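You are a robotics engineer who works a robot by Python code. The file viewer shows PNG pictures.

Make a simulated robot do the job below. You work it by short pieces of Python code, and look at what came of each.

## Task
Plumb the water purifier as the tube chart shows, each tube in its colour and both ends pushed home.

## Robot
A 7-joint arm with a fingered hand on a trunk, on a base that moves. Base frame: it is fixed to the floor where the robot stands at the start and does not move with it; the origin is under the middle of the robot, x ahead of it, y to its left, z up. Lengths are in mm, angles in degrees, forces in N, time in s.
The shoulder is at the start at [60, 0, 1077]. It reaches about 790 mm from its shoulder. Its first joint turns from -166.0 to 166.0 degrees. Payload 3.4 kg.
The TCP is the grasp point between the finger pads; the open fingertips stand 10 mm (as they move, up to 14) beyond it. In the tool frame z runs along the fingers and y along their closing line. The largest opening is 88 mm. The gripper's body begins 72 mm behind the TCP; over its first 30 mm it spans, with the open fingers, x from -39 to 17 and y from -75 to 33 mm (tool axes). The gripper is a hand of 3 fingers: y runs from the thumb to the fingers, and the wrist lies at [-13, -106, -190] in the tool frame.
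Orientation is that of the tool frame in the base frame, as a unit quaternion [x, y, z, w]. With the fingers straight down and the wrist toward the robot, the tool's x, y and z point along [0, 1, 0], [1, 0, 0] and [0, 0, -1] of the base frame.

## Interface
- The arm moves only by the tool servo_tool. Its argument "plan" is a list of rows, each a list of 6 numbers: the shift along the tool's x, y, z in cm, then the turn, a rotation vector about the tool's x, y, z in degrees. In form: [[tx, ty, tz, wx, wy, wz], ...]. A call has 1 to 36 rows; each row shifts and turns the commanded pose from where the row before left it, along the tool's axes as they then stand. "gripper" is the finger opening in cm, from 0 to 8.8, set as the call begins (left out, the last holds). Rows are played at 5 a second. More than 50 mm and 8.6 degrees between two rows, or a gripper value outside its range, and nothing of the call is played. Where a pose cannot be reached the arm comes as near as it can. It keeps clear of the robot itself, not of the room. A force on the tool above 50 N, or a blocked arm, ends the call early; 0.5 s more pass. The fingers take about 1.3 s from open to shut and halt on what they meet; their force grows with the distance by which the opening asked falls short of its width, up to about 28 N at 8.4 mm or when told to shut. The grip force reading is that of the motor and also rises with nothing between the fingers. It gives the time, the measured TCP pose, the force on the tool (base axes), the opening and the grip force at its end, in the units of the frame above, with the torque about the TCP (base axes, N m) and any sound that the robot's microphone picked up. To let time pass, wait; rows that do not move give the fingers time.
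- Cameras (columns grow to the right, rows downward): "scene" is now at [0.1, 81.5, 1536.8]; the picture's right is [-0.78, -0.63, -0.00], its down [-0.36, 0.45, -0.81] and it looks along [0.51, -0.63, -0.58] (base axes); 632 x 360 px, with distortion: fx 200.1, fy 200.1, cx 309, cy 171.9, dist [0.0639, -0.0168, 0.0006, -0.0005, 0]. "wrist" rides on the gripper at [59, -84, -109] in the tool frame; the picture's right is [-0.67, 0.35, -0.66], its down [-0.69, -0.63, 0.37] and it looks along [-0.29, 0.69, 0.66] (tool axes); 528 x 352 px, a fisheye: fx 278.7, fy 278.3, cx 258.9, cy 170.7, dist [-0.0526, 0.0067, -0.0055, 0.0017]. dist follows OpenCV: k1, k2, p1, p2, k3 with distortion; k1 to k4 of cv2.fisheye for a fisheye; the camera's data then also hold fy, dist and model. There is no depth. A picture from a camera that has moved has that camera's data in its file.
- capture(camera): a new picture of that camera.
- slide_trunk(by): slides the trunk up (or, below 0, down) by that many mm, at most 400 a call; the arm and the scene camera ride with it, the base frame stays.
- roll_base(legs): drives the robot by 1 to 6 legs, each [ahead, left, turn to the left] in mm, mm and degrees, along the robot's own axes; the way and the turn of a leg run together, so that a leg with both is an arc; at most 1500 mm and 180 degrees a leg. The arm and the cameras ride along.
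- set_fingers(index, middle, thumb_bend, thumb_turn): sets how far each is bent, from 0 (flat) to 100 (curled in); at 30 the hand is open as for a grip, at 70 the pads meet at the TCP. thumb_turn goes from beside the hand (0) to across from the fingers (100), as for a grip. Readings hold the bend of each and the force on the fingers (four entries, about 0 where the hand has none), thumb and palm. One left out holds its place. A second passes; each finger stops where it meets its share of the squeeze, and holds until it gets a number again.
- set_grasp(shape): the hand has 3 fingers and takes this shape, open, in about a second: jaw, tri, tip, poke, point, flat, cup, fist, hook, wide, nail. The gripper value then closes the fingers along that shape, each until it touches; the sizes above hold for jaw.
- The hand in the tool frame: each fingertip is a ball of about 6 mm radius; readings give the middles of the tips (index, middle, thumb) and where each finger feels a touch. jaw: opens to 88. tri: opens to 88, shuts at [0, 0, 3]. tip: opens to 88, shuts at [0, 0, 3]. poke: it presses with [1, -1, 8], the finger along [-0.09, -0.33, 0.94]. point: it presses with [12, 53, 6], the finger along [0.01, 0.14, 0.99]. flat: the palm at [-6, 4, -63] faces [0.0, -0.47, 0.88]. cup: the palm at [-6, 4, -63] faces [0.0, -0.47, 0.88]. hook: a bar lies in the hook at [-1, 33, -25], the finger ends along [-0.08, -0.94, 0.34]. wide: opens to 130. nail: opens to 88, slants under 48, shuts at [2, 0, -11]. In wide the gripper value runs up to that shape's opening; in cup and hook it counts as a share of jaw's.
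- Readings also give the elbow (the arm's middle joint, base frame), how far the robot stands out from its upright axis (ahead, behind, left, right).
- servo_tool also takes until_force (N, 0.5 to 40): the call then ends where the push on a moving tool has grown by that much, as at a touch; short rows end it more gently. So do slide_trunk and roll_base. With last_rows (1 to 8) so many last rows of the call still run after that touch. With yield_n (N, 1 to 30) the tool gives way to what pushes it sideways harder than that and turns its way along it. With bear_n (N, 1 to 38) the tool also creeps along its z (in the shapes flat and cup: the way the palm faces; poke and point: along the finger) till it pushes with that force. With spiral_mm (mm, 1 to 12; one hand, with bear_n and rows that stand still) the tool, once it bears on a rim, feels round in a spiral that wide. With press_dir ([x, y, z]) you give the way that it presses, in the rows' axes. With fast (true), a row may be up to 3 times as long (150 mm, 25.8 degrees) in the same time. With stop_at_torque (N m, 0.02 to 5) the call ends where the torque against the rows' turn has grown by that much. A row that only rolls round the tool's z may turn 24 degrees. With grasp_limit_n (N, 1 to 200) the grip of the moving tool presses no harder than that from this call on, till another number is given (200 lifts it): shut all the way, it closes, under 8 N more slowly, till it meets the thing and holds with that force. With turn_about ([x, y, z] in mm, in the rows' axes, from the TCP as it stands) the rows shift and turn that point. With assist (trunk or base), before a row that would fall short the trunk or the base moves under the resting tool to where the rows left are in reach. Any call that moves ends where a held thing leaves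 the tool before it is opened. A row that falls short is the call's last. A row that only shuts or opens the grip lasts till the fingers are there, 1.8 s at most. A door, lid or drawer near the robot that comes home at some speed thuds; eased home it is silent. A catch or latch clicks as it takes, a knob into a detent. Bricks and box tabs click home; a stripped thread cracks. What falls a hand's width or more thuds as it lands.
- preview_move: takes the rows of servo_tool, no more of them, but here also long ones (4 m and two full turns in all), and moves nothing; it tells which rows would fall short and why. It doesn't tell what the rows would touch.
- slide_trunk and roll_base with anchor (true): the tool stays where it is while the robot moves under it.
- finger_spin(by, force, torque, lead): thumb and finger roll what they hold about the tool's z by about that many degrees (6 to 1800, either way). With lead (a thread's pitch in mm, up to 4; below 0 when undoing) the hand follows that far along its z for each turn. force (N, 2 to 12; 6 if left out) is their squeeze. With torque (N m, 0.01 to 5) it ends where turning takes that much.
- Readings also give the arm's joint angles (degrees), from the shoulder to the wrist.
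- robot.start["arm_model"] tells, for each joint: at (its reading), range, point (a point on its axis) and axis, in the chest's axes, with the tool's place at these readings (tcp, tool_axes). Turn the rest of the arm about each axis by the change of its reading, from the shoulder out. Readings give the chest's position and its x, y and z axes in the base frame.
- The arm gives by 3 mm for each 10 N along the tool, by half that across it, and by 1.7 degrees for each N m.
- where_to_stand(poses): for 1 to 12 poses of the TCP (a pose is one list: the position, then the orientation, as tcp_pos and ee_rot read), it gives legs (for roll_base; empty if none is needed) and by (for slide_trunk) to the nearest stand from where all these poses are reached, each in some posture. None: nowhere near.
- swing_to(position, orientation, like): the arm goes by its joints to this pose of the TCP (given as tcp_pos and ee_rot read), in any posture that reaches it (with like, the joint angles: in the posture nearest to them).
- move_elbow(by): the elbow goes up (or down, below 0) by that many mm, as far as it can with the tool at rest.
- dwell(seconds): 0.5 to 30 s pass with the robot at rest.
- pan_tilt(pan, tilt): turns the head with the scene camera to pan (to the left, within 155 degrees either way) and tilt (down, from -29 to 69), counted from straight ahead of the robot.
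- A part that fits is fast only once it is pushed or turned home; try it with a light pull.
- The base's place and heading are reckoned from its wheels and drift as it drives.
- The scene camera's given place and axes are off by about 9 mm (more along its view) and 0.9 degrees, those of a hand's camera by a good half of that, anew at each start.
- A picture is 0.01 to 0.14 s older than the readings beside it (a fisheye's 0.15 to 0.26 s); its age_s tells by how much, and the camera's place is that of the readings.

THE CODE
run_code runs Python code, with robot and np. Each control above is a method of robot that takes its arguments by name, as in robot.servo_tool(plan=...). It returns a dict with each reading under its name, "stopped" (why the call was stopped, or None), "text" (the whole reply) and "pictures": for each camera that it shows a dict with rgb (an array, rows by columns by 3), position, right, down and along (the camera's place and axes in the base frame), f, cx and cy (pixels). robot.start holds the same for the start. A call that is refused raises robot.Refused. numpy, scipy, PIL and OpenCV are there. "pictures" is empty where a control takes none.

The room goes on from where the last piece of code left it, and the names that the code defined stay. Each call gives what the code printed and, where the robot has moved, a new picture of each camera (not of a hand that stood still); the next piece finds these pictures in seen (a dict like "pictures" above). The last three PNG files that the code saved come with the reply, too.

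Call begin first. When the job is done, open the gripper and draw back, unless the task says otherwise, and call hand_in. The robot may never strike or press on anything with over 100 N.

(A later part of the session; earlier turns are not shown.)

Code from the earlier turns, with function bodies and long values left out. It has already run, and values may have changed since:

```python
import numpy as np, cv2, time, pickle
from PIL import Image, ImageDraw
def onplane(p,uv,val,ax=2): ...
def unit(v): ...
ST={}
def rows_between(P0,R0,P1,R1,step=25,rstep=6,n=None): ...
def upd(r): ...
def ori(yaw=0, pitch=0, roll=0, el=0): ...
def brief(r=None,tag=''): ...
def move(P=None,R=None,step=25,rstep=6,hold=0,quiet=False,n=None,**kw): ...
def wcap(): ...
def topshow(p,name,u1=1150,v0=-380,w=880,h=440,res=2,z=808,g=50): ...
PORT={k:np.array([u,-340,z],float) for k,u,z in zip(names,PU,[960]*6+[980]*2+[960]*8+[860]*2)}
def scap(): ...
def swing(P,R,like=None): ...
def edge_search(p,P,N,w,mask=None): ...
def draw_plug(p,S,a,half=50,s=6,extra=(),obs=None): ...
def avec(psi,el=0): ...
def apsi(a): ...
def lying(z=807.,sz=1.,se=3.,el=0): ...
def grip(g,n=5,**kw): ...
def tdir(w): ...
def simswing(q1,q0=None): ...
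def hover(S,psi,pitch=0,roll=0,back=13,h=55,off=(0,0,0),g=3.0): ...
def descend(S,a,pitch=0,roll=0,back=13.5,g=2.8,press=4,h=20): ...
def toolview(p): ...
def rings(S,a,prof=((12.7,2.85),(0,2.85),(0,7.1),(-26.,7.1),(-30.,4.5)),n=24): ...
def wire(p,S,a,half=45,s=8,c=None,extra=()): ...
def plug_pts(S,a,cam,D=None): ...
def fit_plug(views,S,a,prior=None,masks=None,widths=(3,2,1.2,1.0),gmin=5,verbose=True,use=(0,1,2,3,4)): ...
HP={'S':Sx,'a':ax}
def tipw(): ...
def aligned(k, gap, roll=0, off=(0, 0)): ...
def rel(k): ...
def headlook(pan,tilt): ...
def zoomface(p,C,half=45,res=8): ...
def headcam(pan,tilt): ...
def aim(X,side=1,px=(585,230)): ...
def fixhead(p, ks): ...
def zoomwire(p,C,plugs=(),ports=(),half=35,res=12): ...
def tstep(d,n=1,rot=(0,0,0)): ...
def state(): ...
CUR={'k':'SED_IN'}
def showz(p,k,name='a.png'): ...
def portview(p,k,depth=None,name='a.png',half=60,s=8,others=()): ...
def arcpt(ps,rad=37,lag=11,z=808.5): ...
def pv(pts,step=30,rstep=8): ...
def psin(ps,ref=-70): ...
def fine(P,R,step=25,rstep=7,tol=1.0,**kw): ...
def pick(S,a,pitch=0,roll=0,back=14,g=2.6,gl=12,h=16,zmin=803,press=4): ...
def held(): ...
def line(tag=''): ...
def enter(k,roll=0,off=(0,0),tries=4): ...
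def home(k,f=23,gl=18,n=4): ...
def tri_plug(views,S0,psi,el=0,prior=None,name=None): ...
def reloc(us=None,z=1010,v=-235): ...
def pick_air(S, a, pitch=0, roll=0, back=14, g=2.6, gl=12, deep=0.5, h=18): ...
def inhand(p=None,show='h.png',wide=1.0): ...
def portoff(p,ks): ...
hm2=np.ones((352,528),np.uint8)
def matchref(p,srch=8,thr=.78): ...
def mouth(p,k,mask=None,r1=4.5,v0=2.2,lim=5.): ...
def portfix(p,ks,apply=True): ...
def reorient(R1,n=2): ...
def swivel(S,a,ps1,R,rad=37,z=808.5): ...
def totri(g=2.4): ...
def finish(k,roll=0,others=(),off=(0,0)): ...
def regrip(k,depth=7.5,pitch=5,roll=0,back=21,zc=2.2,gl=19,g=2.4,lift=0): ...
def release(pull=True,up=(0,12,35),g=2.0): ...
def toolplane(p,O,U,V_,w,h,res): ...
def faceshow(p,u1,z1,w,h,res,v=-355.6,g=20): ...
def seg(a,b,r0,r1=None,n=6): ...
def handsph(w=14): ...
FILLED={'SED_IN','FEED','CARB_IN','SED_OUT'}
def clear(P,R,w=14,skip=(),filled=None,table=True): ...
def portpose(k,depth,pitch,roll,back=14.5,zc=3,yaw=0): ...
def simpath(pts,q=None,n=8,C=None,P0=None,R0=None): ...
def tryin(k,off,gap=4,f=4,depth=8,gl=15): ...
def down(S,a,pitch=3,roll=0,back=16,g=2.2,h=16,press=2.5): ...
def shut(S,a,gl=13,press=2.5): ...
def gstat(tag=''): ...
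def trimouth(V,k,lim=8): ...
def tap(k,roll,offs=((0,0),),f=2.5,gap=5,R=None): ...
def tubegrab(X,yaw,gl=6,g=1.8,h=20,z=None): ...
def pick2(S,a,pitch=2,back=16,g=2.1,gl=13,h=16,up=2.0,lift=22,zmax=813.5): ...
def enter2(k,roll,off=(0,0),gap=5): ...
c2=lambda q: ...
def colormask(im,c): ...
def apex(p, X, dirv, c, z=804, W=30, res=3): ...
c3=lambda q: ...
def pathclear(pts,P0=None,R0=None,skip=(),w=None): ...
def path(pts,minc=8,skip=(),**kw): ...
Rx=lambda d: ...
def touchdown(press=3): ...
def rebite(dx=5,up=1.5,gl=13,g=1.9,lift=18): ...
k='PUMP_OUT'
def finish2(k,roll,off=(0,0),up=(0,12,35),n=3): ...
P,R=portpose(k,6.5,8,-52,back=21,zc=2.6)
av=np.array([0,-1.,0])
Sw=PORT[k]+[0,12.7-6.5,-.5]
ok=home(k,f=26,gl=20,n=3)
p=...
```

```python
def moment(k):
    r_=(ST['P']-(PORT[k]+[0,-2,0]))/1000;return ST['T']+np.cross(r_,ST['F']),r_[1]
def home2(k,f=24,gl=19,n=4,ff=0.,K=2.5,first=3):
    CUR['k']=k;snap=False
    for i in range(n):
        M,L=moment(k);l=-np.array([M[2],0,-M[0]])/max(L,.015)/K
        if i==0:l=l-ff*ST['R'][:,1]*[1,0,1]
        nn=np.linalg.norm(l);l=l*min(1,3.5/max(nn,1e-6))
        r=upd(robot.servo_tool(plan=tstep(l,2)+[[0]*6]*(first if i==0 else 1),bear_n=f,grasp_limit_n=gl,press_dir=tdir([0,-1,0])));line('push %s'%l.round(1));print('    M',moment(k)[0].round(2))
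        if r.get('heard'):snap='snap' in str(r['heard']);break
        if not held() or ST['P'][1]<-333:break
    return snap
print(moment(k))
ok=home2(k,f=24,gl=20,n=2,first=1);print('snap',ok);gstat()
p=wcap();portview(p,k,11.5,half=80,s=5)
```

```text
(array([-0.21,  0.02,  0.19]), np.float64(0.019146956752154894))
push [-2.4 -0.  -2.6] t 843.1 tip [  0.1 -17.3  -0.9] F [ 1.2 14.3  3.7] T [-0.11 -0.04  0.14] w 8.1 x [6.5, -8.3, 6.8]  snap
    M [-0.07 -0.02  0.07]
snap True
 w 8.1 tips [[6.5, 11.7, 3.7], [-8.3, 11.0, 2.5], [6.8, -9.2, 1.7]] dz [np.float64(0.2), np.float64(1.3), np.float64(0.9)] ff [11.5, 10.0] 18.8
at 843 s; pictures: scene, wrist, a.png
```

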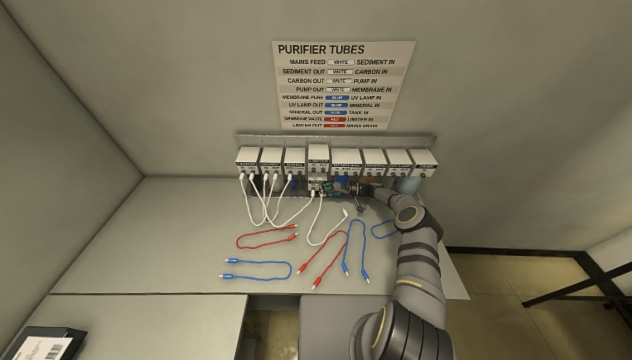

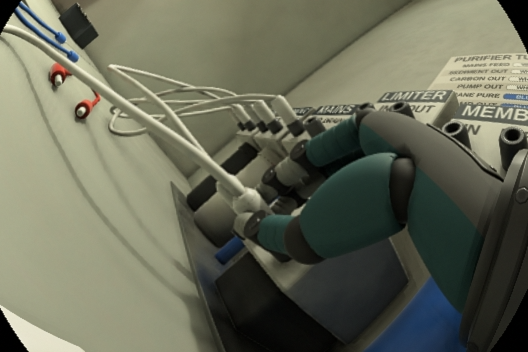

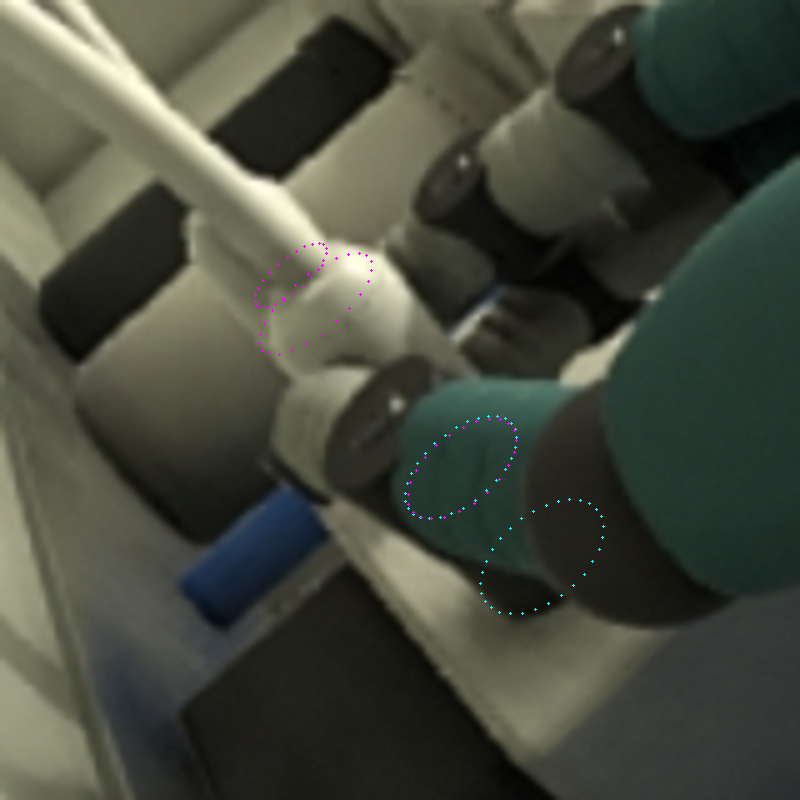

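```python
def release2(k,up=(0,12,35),g=2.0):
    F=ST['F'];r=upd(robot.servo_tool(plan=tstep((F[0]*.4,max(F[1],0)*.25,F[2]*.4),2)+[[0]*6]));line('ease')
    r=upd(robot.servo_tool(plan=[[0]*6]*4,bear_n=4,press_dir=tdir([0,1,0])));line('pull')
    r=upd(robot.servo_tool(plan=[[0]*6]*2,gripper=g));line('open')
    ST['wopen']=wcap();FILLED.add(k);portview(ST['wopen'],k,11.5,half=80,s=5)
    move(ST['P']+np.array(up,float),step=12,quiet=True)
release2(k,up=(-14,18,11))
path([(ST['P']+[-10,30,25],ori(0,6,-40)),((665,-255,900),ori(-20,0,-5))],step=18,hold=1)
a=wcap();Image.fromarray(a['rgb']).resize((1056,704),Image.BICUBIC).save('b.png');topshow(a,'c.png',u1=800,v0=-350,w=220,h=220,res=3,z=807,g=20)
```

```text
ease t 844.1 tip [  0.4 -16.3  -0.7] F [-1.3  6.6  0.4] T [-0.1   0.05  0.05] w 8.1 x [6.5, -8.3, 5.9]  
pull t 845.3 tip [  0.1 -14.2  -0.1] F [-0.6 -3.4  1.4] T [-0.07  0.02  0.  ] w 8.1 x [5.4, -8.3, 4.8]  
open t 846.8 tip [  0.9 -12.4  -2.2] F [-0.8 -0.2  0. ] T [-0.01 -0.   -0.02] w 19.7 x [6.7, -7.5, 0.5]  
clr (14.2, 'MIN_OUT', 'j6') path err 2.0 t 850.6 P [ 667.  -255.4  900.1] ypr [-20.1  -0.2  -5.2] F [-0.2 -0.5  0.2] w 19.7 ff 0.0 q [32, 38, 25, 103, -138, -43, 67] Cz 1095
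at 851 s; pictures: scene, wrist, a.png, b.png, c.png
```

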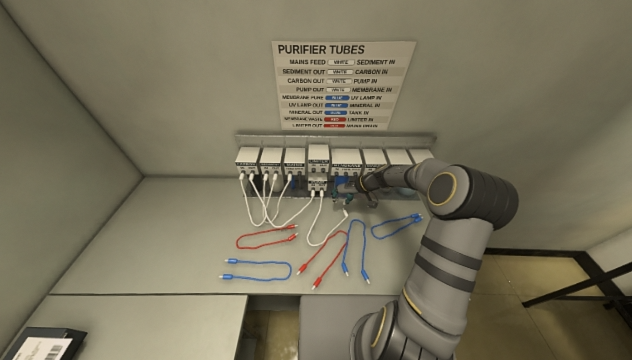

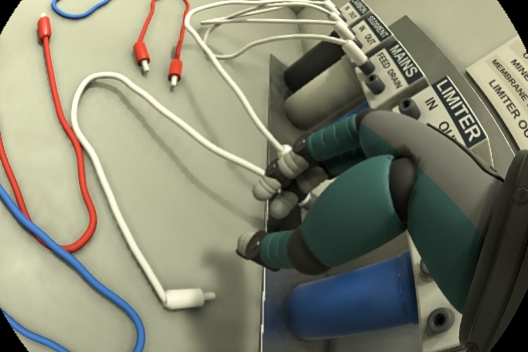

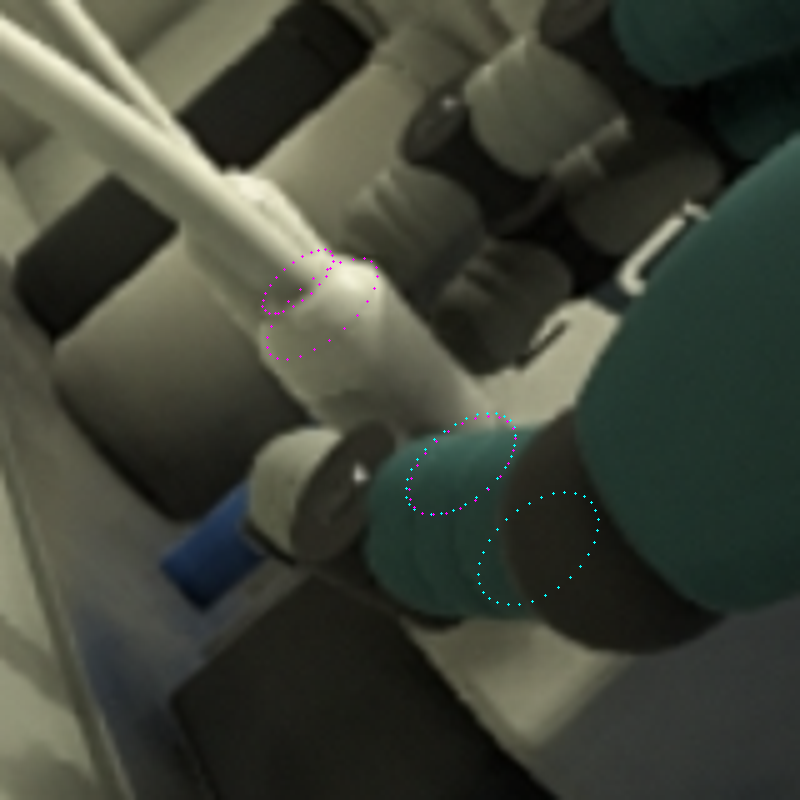

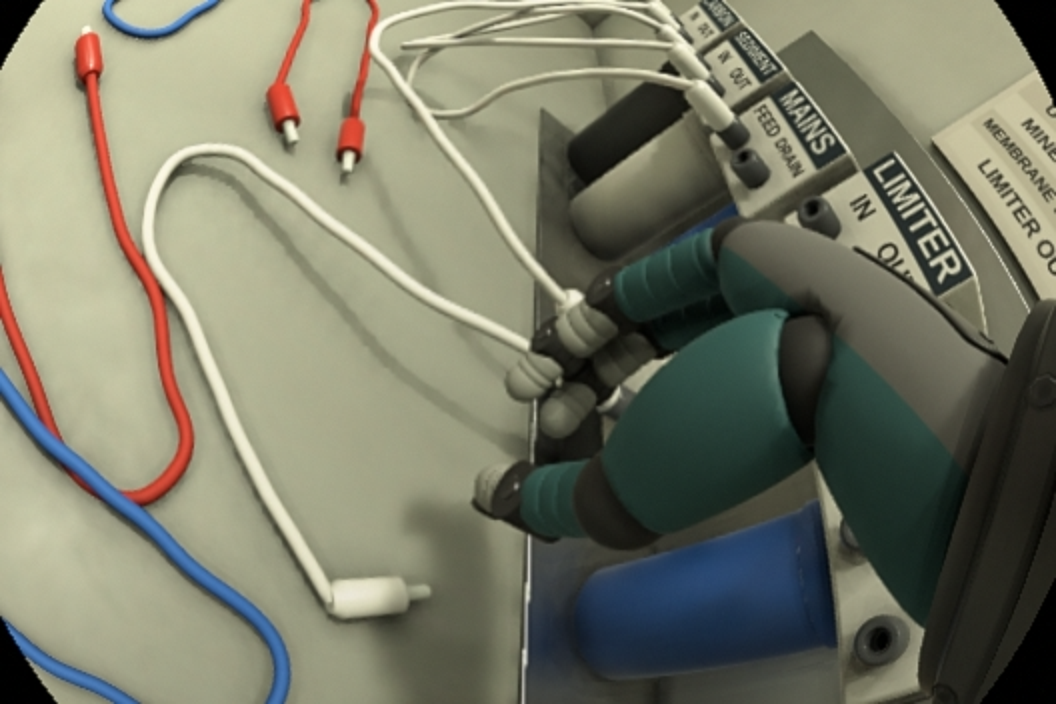

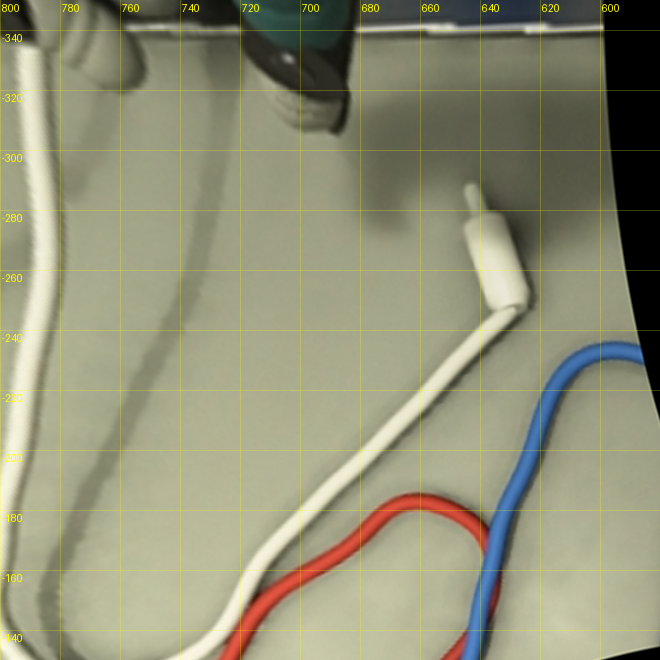

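```python
S0=np.array([639,-277,807.]);av=avec(18)
for pit in (2,4):print(clear(S0-av*17+[0,0,4],ori(18,pit,0),w=21),clear(S0-av*17+[0,0,24],ori(18,pit,0),w=21))
path([((636,-266,868),ori(8,4,0))],step=20,hold=2,minc=6)
a=wcap();S,av=fit_plug([a],S0,av,prior=lying(sz=.3,se=2),masks=[hm2],use=(0,1,2,3),widths=(2,1.2,1.0))
Image.fromarray(draw_plug(a,S,av)).save('a.png')
```

```text
[(1.0, 'table', 'thumb'), (6.5, 'MIN_IN', 'j6'), (9.8, 'MIN_OUT', 'j6')] [(11.1, 'head489', 'j6'), (19.1, 'MIN_IN', 'wrist'), (21.0, 'table', 'thumb')]
[(1.0, 'table', 'thumb'), (11.9, 'MIN_IN', 'j6'), (13.7, 'MIN_OUT', 'j6')] [(17.3, 'head489', 'j6'), (21.0, 'table', 'thumb'), (23.5, 'MIN_IN', 'wrist')]
clr (31.5, 'WASTE', 'wrist') path err 2.1 t 852.2 P [ 635.  -264.2  867.7] ypr [8.1 3.9 0.3] F [ 0.2  0.4 -0.7] w 19.7 ff 0.1 q [19, 48, 10, 85, -148, -61, 50] Cz 1093  
fit S [ 637.31 -275.18  807.08] a [0.325, -0.946, 0.014] psi,el [18.9  0.8] n [[20, 10, 6, 1, 0]] rms 0.81
at 852 s; pictures: scene, wrist, a.png
```

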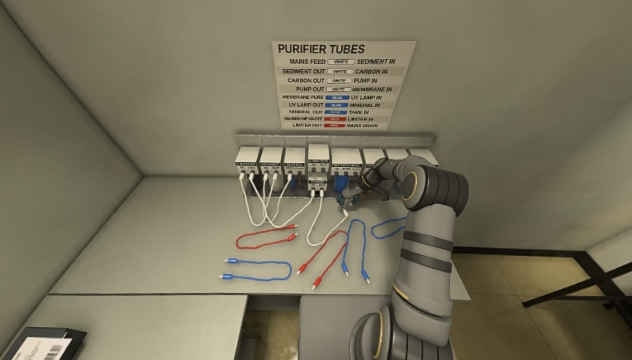

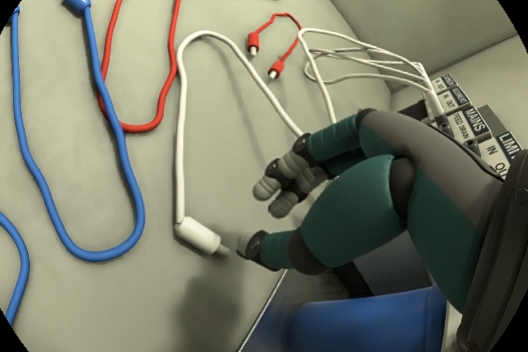

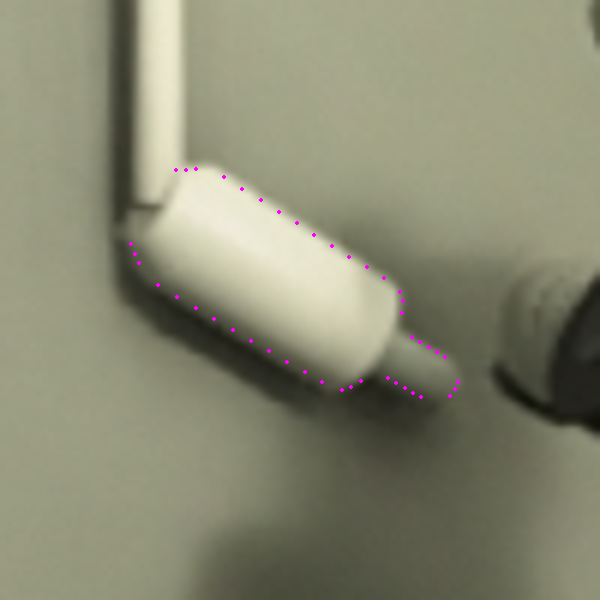

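```python
def pick2(S,a,pitch=3,back=18,g=2.1,gl=13,h=16,up=0,lift=20,zmax=813.5):
    a=avec(apsi(a)[0]);S=np.array(S,float);ps=apsi(a)[0];R=ori(ps,pitch,0);G=S-a*back-R@np.array([0,-1.5,0])*[1,1,0]
    c=pathclear([(G+[0,0,h+4],R),(G+[0,0,3],R)],w=21)
    if c[0]<5:raise RuntimeError('too close %s'%(c,))
    fine(G+[0,0,h+4],R,gripper=g)
    if ST['r']['stopped'] or np.linalg.norm(ST['P']-G-[0,0,h+4])>5:raise RuntimeError('not there %s'%ST['r']['stopped'])
    r=upd(robot.servo_tool(plan=rows_between(ST['P'],ST['R'],np.array([G[0],G[1],803]),R,step=3),until_force=2.5))
    touchdown();ST['wdown']=wcap()
    if ST['P'][2]>zmax:print('NOT DOWN');return False
    St=(S-ST['P'])@ST['R'];at=a@ST['R'];print('plug in tool',St.round(1))
    r=upd(robot.servo_tool(plan=tstep((0,0,up+.3),1)+[[0]*6]))
    r=upd(robot.servo_tool(plan=[[0]*6]*2,gripper=0,grasp_limit_n=gl));brief(r,'shut');gstat()
    at[1]=0;HP['a']=unit(at);HP['S']=np.array([St[0]+2,-1.9,3+HP['a'][2]*abs(St[0])]);CUR['t0']=r['time']
    if r['gripper_width']<4:return False
    if lift:
        move(ST['P']+[0,0,lift],step=8,quiet=True);wcap();print('pred',HP['S'].round(1));inhand();gstat()
    return held()
print(pick2(S,av,pitch=3,back=18))
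k='MEM_IN'
for ro in (0,-6,-12):print(ro,clear(*aligned(k,-17,ro),skip=[k]),clear(*aligned(k,-11,ro),w=20,skip=[k]))
```

```text
touch z 809.8 [-0.2 -0.3  2.4] [0.9, 0.0, 0.0, 0.2, 2.3, 0.0] [[10.7, 16.6, 10.3], None, [2.8, -20.0, 10.1]]
plug in tool [-16.4  -0.7   3.5]
shut t 858.1 P [ 632.6 -259.4  809.6] ypr [19.2  2.9 -0.1] F [0.2 0.4 1.6] w 11.4 ff 13.1 q [11, 59, 0, 76, -143, -67, 38] Cz 1093  
 w 11.4 tips [[6.4, 11.3, 2.6], [-7.1, 10.5, 3.1], [0.9, -10.8, 2.5]] dz [np.float64(2.2), np.float64(-0.1), np.float64(1.2)] ff [6.4, 4.6] 9.9
pred [-14.4  -1.9   3.8]
inhand S [-15.7  -0.2   2.8] zc 2.2 yaw 0.2 pitch 2.2 grid [  2.5   2.  -16. ] sc 5.51 w 11.3 touch z [3.1, 3.2, 2.3]
 w 11.3 tips [[7.6, 10.7, 3.6], [-7.7, 10.9, 3.2], [0.9, -10.8, 2.5]] dz [np.float64(-0.5), np.float64(0.0), np.float64(-0.2)] ff [5.9, 5.6] 11.4
True
0 [(9.0, 'PURE', 'thumb'), (9.3, 'head714', 'finger'), (9.7, 'LIM_OUT', 'finger')] [(9.4, 'LIM_OUT', 'finger'), (12.1, 'PURE', 'thumb'), (14.7, 'head714', 'finger')]
-6 [(7.5, 'PURE', 'thumb'), (9.2, 'head583', 'finger'), (12.7, 'head714', 'finger')] [(11.0, 'PURE', 'thumb'), (13.1, 'LIM_OUT', 'finger'), (15.1, 'head583', 'finger')]
-12 [(6.4, 'PURE', 'thumb'), (9.7, 'head583', 'finger'), (14.5, 'head714', 'finger')] [(10.2, 'PURE', 'thumb'), (15.5, 'head583', 'finger'), (17.2, 'LIM_OUT', 'finger')]
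at 859 s; pictures: scene, wrist, h.png
```

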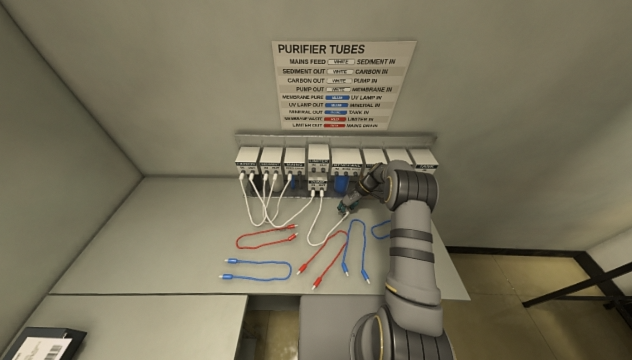

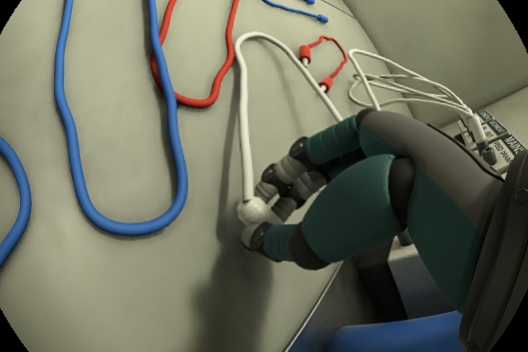

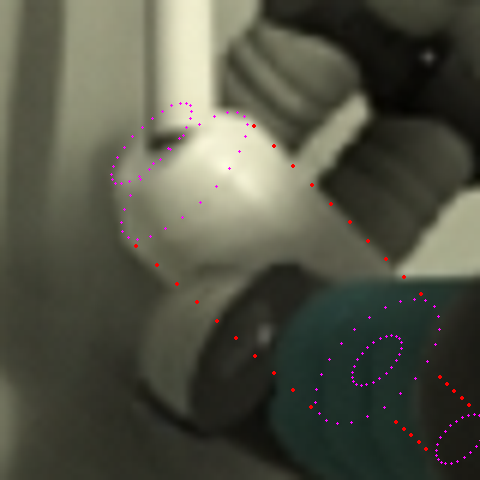

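```python
def enter3(k,roll,off=(0,0),gap=5):
    CUR['k']=k;P,R=aligned(k,gap,roll,off)
    if rel(k)[1]<gap-1.5: move(ST['P']+[0,gap-rel(k)[1],0],quiet=True)
    fine(P,R,step=10,tol=.8);line('pre')
    e=np.array([off[0],0,off[1]])-rel(k)*[1,0,1]
    r=upd(robot.servo_tool(plan=tstep(e*.5+[0,-1,0],1)+tstep((0,-(gap+5),0),8),until_force=3));line('in ')
    for f in (4.5,7,9,9):
        if not held():return False
        d=-rel(k)[1];F=ST['F']
        if d>4 and np.hypot(F[0],F[2])<2.0:return True
        if f>5 and d<-0.3:return False
        l=np.array([F[0],0,F[2]]);n=np.linalg.norm(l);l=l/n*min(n*.6,1.3) if n>.9 else l*0
        r=upd(robot.servo_tool(plan=tstep(l,1)+[[0]*6]*3,bear_n=f,press_dir=tdir([0,-1,0])));line('adj %s'%l.round(1))
    return -rel(k)[1]>3.5
def plugin(k,roll,via=(),up=(0,12,35),gap=36,auto=True,others=()):
    CUR['k']=k;pts=list(via)+[aligned(k,gap,roll)]
    c=clear(*aligned(k,-16,roll),skip=[k])[0];print('end clr',c)
    if c[0]<2 or not pv(pts+[aligned(k,-16,roll)]):return False
    path(pts,step=20,hold=1,minc=5);gstat()
    if not held():return False
    p=wcap();S0=HP['S'].copy();inhand();z=portfix(p,[k],apply=False);portview(p,k,-rel(k)[1],half=90,s=4,others=others,name='b.png')
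    if not auto or z is None or np.abs(z).max()>3 or np.abs(HP['S']-S0).max()>3:print('check');return False
    return seat(k,roll,(z[0],z[2]),up)
def seat(k,roll,off=(0,0),up=(0,12,35)):
    ok=enter3(k,roll,off);print('entered',ok);gstat()
    if ok:ok=home2(k,f=23,gl=18,n=4,ff=1.5);print('snap',ok);gstat()
    if ok:release2(k,up)
    else:p=wcap();inhand();print(rel(k));portview(p,k,-rel(k)[1],half=80,s=5)
    return ok
ok=plugin('MEM_IN',-5,via=[((650,-250,900),ori(5,2,-3))],others=('PURE',))
```

```text
end clr (8.5, 'PURE', 'thumb')
every row is in reach
clr (19.2, 'head489', 'j6') path err 1.5 t 862.0 P [ 679.7 -273.9  962.1] ypr [-0.7  2.3 -5.4] F [0.7 0.1 0.3] w 11.3 ff 13.1 q [8, 37, -2, 86, -133, -69, 60] Cz 1093  
 w 11.3 tips [[6.6, 11.4, 3.1], [-7.7, 10.9, 3.2], [0.9, -10.8, 2.5]] dz [np.float64(0.2), np.float64(0.1), np.float64(-0.2)] ff [6.2, 5.6] 11.8
inhand S [-16.2   0.    2.6] zc 2.5 yaw -0.4 pitch 0.3 grid [  2.5  -4.  -17. ] sc 6.14 w 11.3 touch z [3.3, 3.3, 2.3]
portfix [('MEM_IN', 0.8, [0.5, -0.5])] -> [ 0.1  0.6 -0. ]
pre t 864.0 tip [0.1 1.9 0.4] F [-0.1  0.1  0. ] T [-0.01 -0.    0.01] w 11.3 x [6.6, -7.7, 0.9]  
in  t 866.1 tip [ 1.7 -2.1 -1.1] F [-0.6  0.1  0.1] T [ 0.01  0.01 -0.04] w 9.9 x [6.6, -7.7, 0.4] stopped in row 8: the force on the tool  
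adj [-0.  0.  0.] t 867.2 tip [ 2.  -1.9 -0.7] F [-0.1  4.3  0.4] T [ 0.03 -0.01  0.02] w 9.8 x [6.6, -7.7, 0.1]  
adj [-0.  0.  0.] t 868.1 tip [ 1.7 -2.3 -0.8] F [0.3 4.9 0.1] T [ 0.01 -0.03 -0.04] w 9.8 x [6.6, -6.9, 0.1]  
adj [0. 0. 0.] t 869.1 tip [ 0.7 -6.4 -0.3] F [-0.4  4.8 -0.3] T [ 0.01 -0.01 -0.02] w 9.9 x [6.6, -6.9, 0.1]  
entered True
 w 9.9 tips [[6.6, 11.4, 3.1], [-6.9, 11.4, 2.8], [0.1, -11.7, 3.0]] dz [np.float64(0.0), np.float64(0.6), np.float64(-0.2)] ff [5.8, 5.9] 11.6
push [-1.4 -0.  -0.2] t 870.7 tip [ -0.1 -11.3   0.9] F [0.1 9.8 0. ] T [-0.01 -0.02  0.09] w 9.5 x [8.2, -6.9, 1.0]  snap
    M [-0.04 -0.02  0.08]
snap True
 w 9.5 tips [[8.2, 10.9, 2.7], [-6.9, 11.4, 2.8], [1.0, -11.4, 2.0]] dz [np.float64(-0.2), np.float64(0.0), np.float64(1.0)] ff [8.4, 7.3] 15.1
ease t 871.4 tip [ -0.2 -10.8   0.9] F [ 0.2  6.7 -0.6] T [ 0.01 -0.02  0.01] w 9.6 x [8.2, -6.9, 0.8]  
pull t 872.5 tip [-1.  -9.5  0.4] F [-0.2 -4.6  0.5] T [-0.04  0.   -0.05] w 9.5 x [7.0, -6.9, -1.8]  
open t 874.3 tip [-1.1 -8.8  0.7] F [0.2 0.8 0.3] T [ 0.   -0.02  0.02] w 19.2 x [8.1, -6.6, -0.6]
at 876 s; pictures: scene, wrist, h.png, b.png, a.png
```

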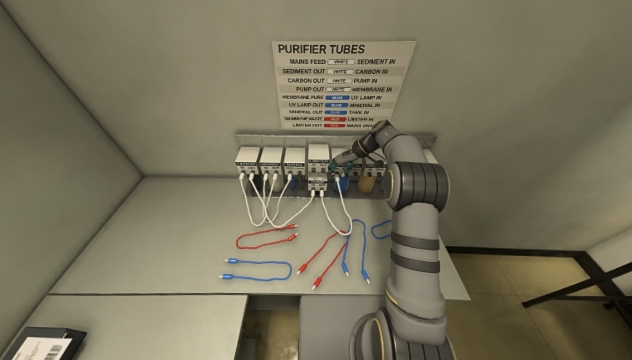

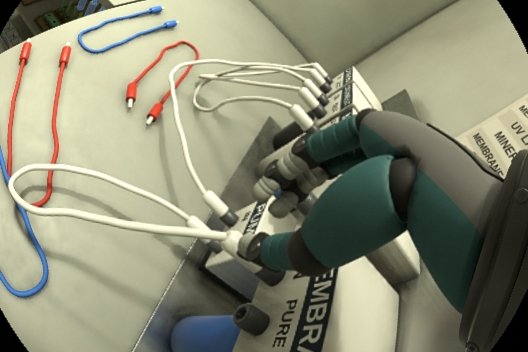

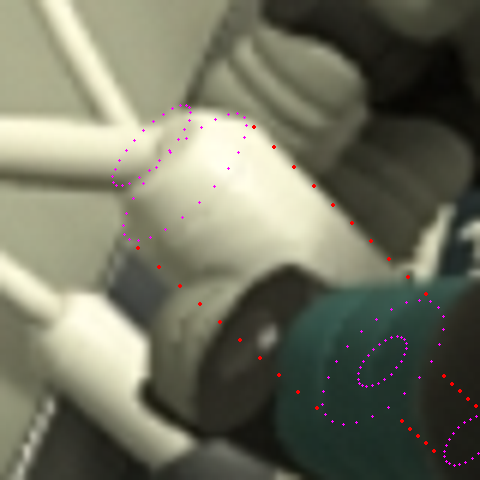

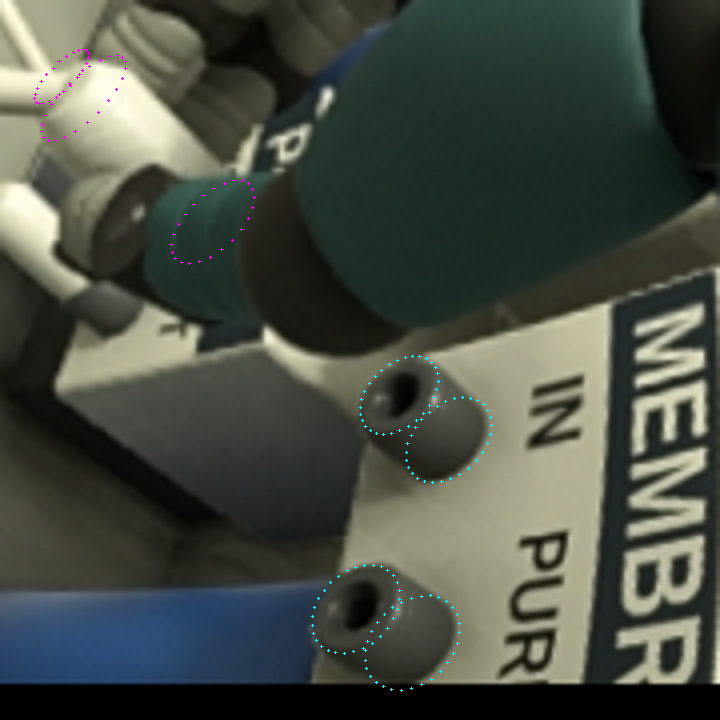

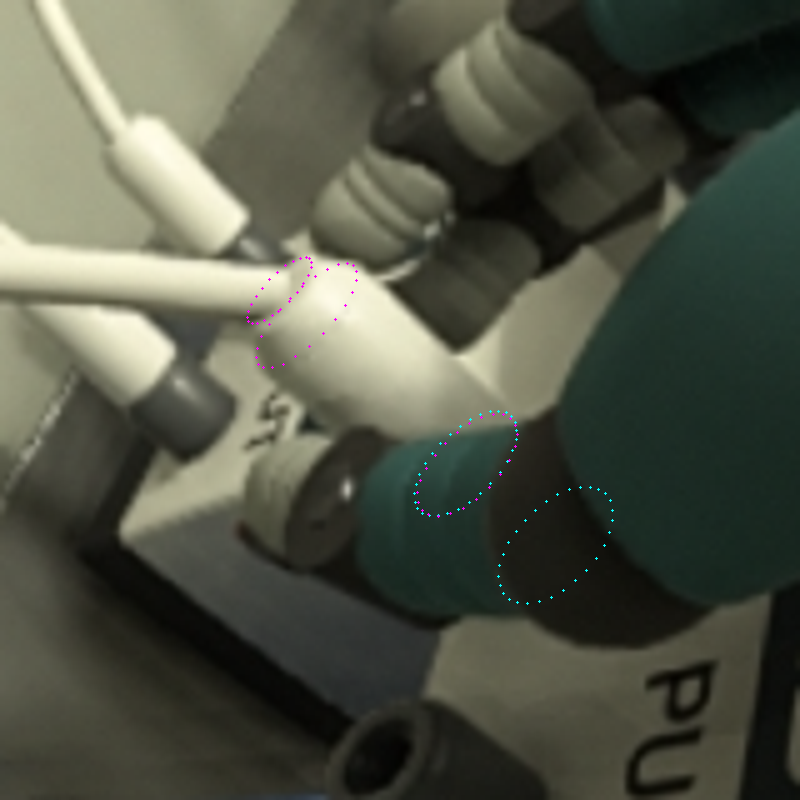

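```python
path([((660,-240,1030),ori(-20,0,-5))],step=20,hold=1)
s=scap();s2=headlook(-75,60);s3=headlook(0,45)
print([onplane(s,np.array(x,float),0).round() for x in ((522,303),(585,258))])
Image.fromarray(s2['rgb']).resize((1264,720),Image.BICUBIC).save('a.png')
topshow(s2,'b.png',u1=700,v0=-500,w=1200,h=1300,res=1,z=0,g=100);topshow(s3,'c.png')
```

```text
clr (26.2, 'MEM_IN', 'finger') path err 1.7 t 876.9 P [ 660.1 -238.6 1031. ] ypr [-19.5  -0.2  -5. ] F [-0.3 -0.3  0.3] w 19.3 ff 0.0 q [6, 17, -8, 102, -130, -65, 74] Cz 1093  
[array([-573., -158.,    0.]), array([-1235.,  -459.,     0.])]
at 881 s; pictures: scene, wrist, a.png, b.png, c.png
```

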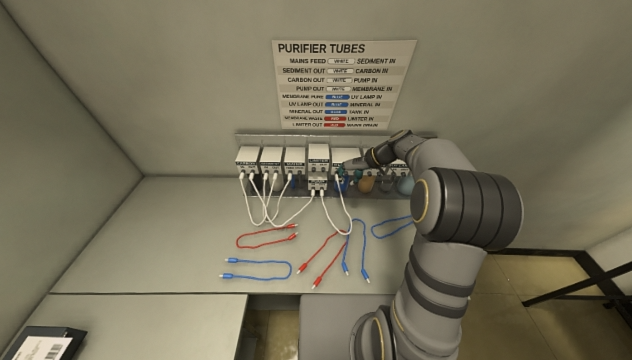

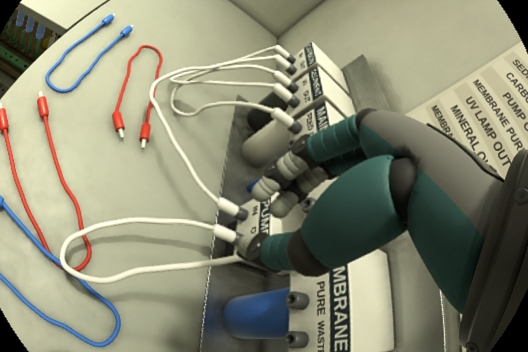

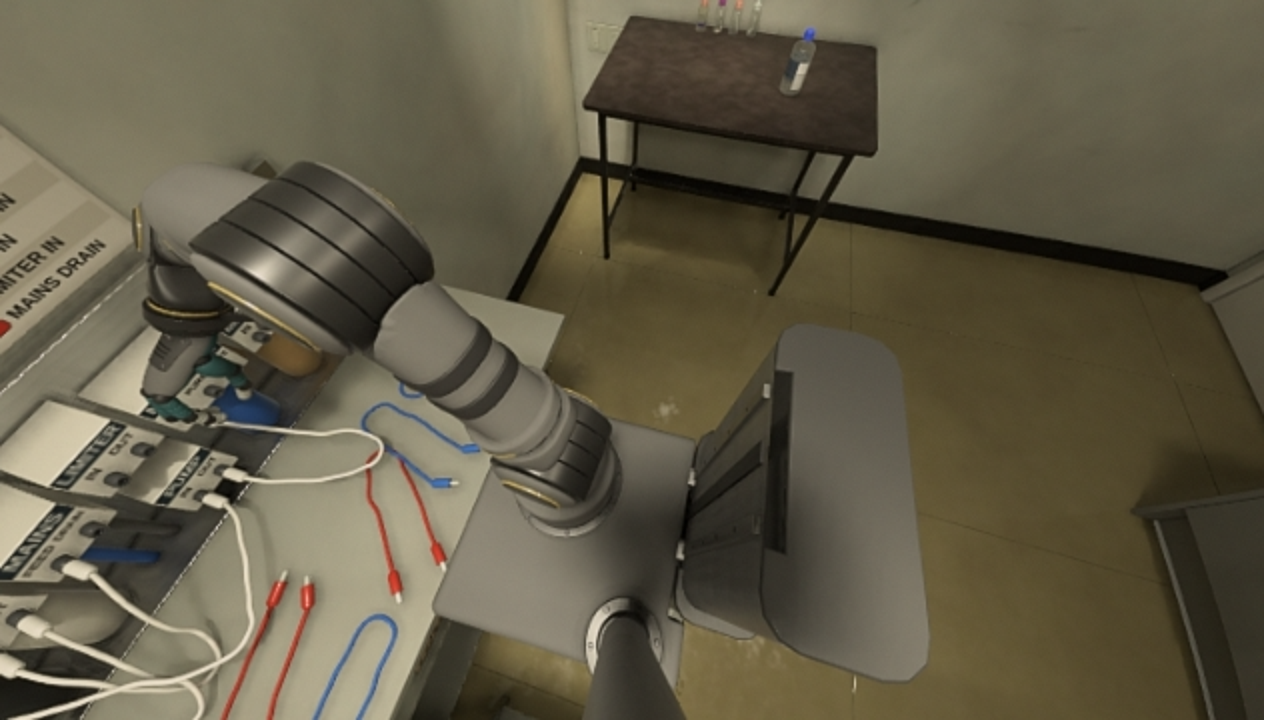

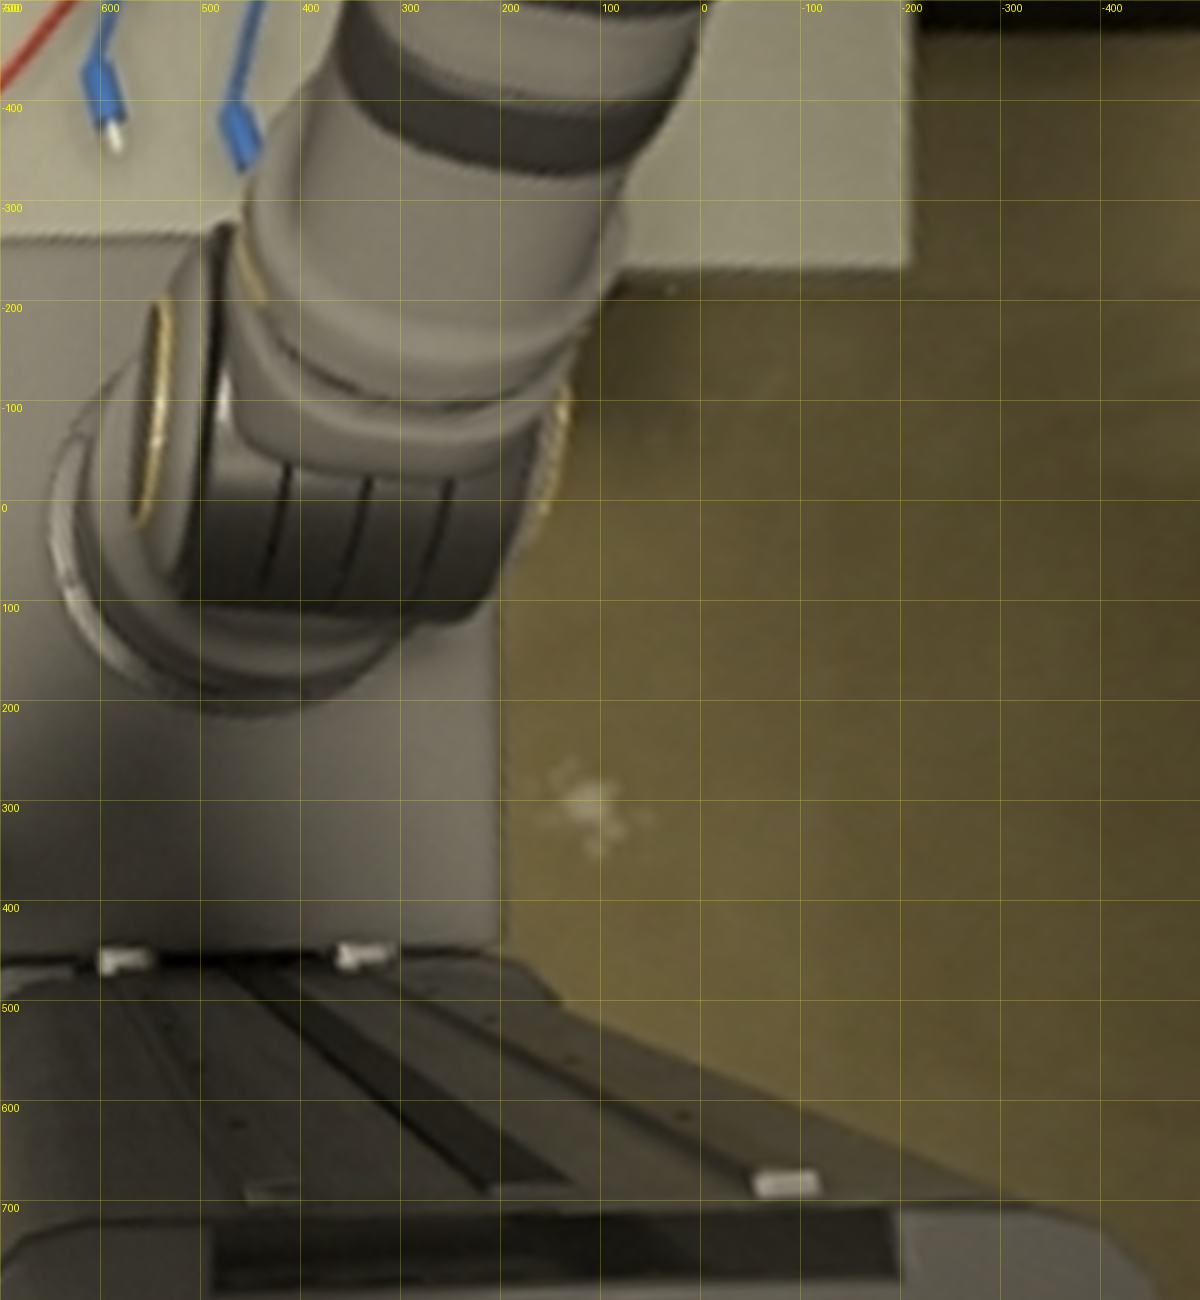

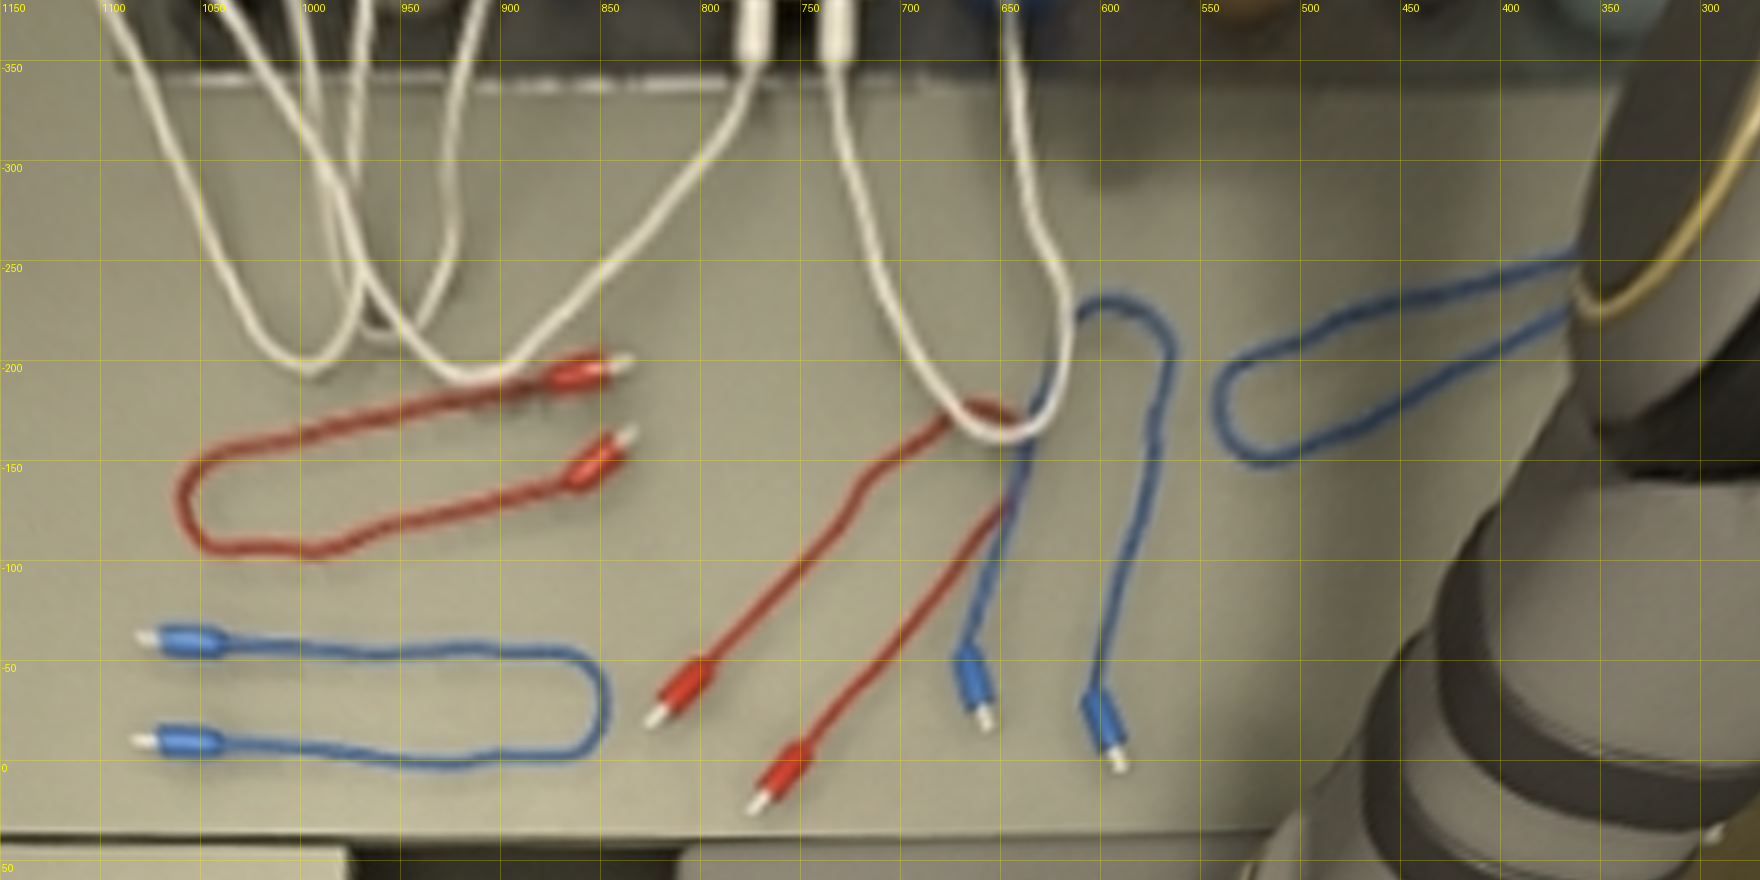

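```python
r=upd(robot.roll_base(legs=[[0,-155,0]]));brief(r);print(ST['C'])
L=reloc([((500,-235,1015),(-45,0,-20)),((570,-235,1015),(-40,0,-20))])
pts=[((585,-232,960),ori(-75,0,-12)),((588,-232,880),ori(-102,0,0))]
rest=[((591,-231,810),ori(-102,0,0)),((590,-240,1075),ori(-95,0,0)),((585,-255,1035),ori(-92,0,5)),((585,-130,965),ori(-90,0,20)),((585,-45,820),ori(-90,0,30))]
simpath(pts+rest);pv(pts+rest);print(pathclear(pts+rest))
path(pts,step=20,hold=2)
a=wcap();topshow(a,'a.png',u1=700,v0=-300,w=220,h=220,res=3,z=805,g=20);X=apex(a,(591,-231),(-.22,-.97),'b',z=805);print(X)
```

```text
t 882.1 P [ 506.2 -244.  1030.6] ypr [-19.5  -0.1  -4.9] F [ 0.7 -0.7  0.2] w 19.3 ff 0.0 q [6, 18, -8, 102, -130, -65, 74] Cz 1093  
[ 462.38  234.91 1093.06]
locate [86, 119] z [-3.37  1.9  -0.01  0.15] sd [0.68 0.39 0.18 0.08] at tcp [-2.1   2.01 -0.01] med 0.16
C [ 457.91  236.75 1093.25]
[ 585. -232.  960.] q [-21   7  -7 135  -1 -11   2] maxstep 24 err 0.2 elbow [ 481.  113. 1348.] wrist [ 535.  -97. 1124.]
[ 588. -232.  880.] q [-76  42 -58 124  70   8 -20] maxstep 14 err 0.2 elbow [ 635.  106. 1276.] wrist [ 597. -126. 1070.]
[ 591. -231.  810.] q [-44  41 -21 121  59 -13 -17] maxstep 7 err 0.1 elbow [ 590.   31. 1270.] wrist [ 601. -125. 1000.]
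[ 590. -240. 1075.] q [-100   42 -101  113   48   44  -11] maxstep 23 err 0.2 elbow [ 631.  175. 1292.] wrist [ 587. -133. 1265.]
[ 585. -255. 1035.] q [-87  39 -89 110  50  43 -16] maxstep 2 err 0.1 elbow [ 623.  137. 1295.] wrist [ 575. -166. 1233.]
[ 585. -130.  965.] q [-106   37  -96  130   48   45  -17] maxstep 3 err 0.2 elbow [ 616.  188. 1304.] wrist [ 572.  -95. 1180.]
[585. -45. 820.] q [-82  37 -56 142  73  27 -33] maxstep 6 err 0.0 elbow [ 629.  128. 1289.] wrist [ 572.  -48. 1037.]
every row is in reach
(np.float64(53.4), 'table', 'body', [585.0, -45.0, 820.0])
clr (68.2, 'WASTE', 'finger') path err 2.3 t 887.3 P [ 589.9 -232.5  881.2] ypr [-101.7   -0.6   -0.1] F [ 0.1 -0.6  0.1] w 19.3 ff 0.1 q [-74, 40, -56, 124, 68, 7, -19] Cz 1093  
[ 583.41 -231.31]
at 887 s; pictures: scene, wrist, a.png
```

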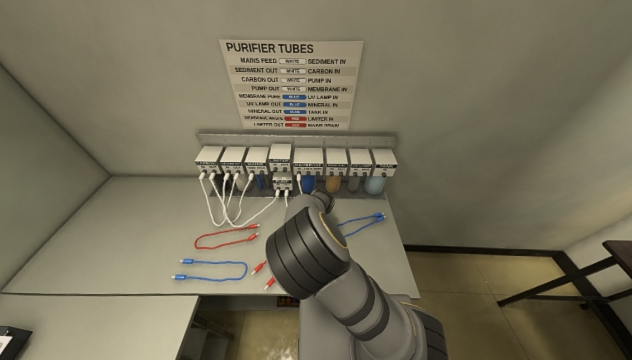

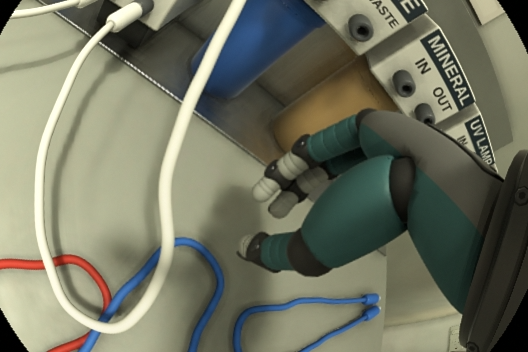

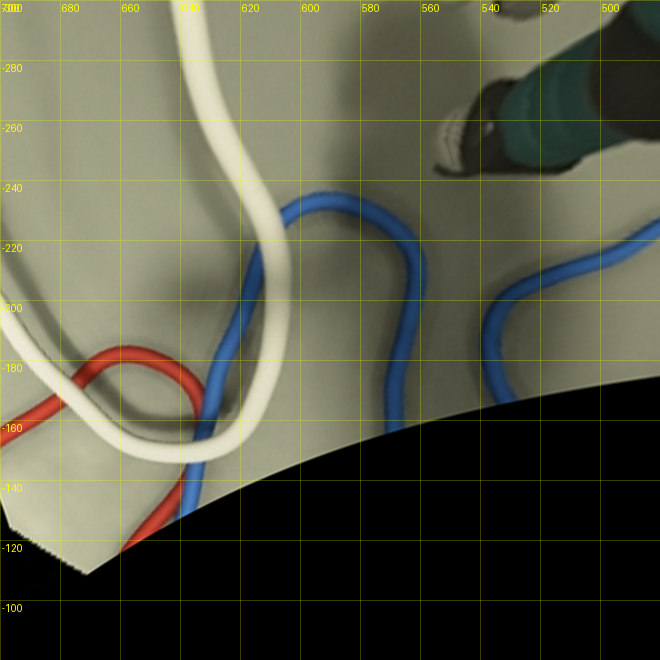

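```python
def tubegrab(X,yaw,gl=7,g=1.7,h=20,press=3.5):
    R=ori(yaw,0,0);G=np.array([X[0],X[1],810.5])-R@np.array([0,-1.8,0])
    c=pathclear([(G+[0,0,h],R),(G,R)],w=18)
    if c[0]<5:raise RuntimeError('too close %s'%(c,))
    fine(G+[0,0,h],R,gripper=g)
    if ST['r']['stopped'] or np.linalg.norm(ST['P']-G-[0,0,h])>5:raise RuntimeError('not there %s'%ST['r']['stopped'])
    r=upd(robot.servo_tool(plan=rows_between(ST['P'],ST['R'],G-[0,0,6],R,step=3),until_force=2.5))
    touchdown(press)
    r=upd(robot.servo_tool(plan=[[0]*6]*3,gripper=0,grasp_limit_n=gl,bear_n=press,press_dir=tdir([0,0,-1])));brief(r,'shut');gstat()
tubegrab((584.5,-232),-104)
path([(ST['P']+[-3,3,28],None)],step=6,hold=1);gstat();w1=wcap()
Image.fromarray(c3(w1)).save('a.png')
```

```text
touch z 809.2 [-1.2  0.6  3.7] [1.6, 0.0, 0.0, 0.1, 2.5, 0.1] [[7.8, 15.0, 9.6], None, [3.0, -19.5, 9.8]]
shut t 892.7 P [ 584.  -236.1  810.7] ypr [-104.1   -0.1    0. ] F [ 0.7 -1.2  5.1] w 0.0 ff 6.8 q [-44, 41, -23, 120, 62, -12, -18] Cz 1093  
 w 0.0 tips [[8.3, 2.9, 3.9], [-6.7, 3.9, 5.2], [0.7, -9.9, 4.2]] dz [None, np.float64(5.9), np.float64(6.6)] ff [0.1, 3.8] 1.2
clr (np.float64(72.0), 'table', 'body') path err 2.3 t 894.3 P [ 580.1 -231.2  837.8] ypr [-104.1   -0.1    0.1] F [-0.1  0.4 -0.2] w 0.0 ff 6.6 q [-52, 37, -32, 123, 70, -7, -25] Cz 1093  
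 w 0.0 tips [[7.1, -2.4, 1.5], [-6.3, 3.7, 3.7], [-0.1, -8.6, 3.9]] dz [] ff [0.0, 0.1] 0.1
at 894 s; pictures: scene, wrist, a.png
```

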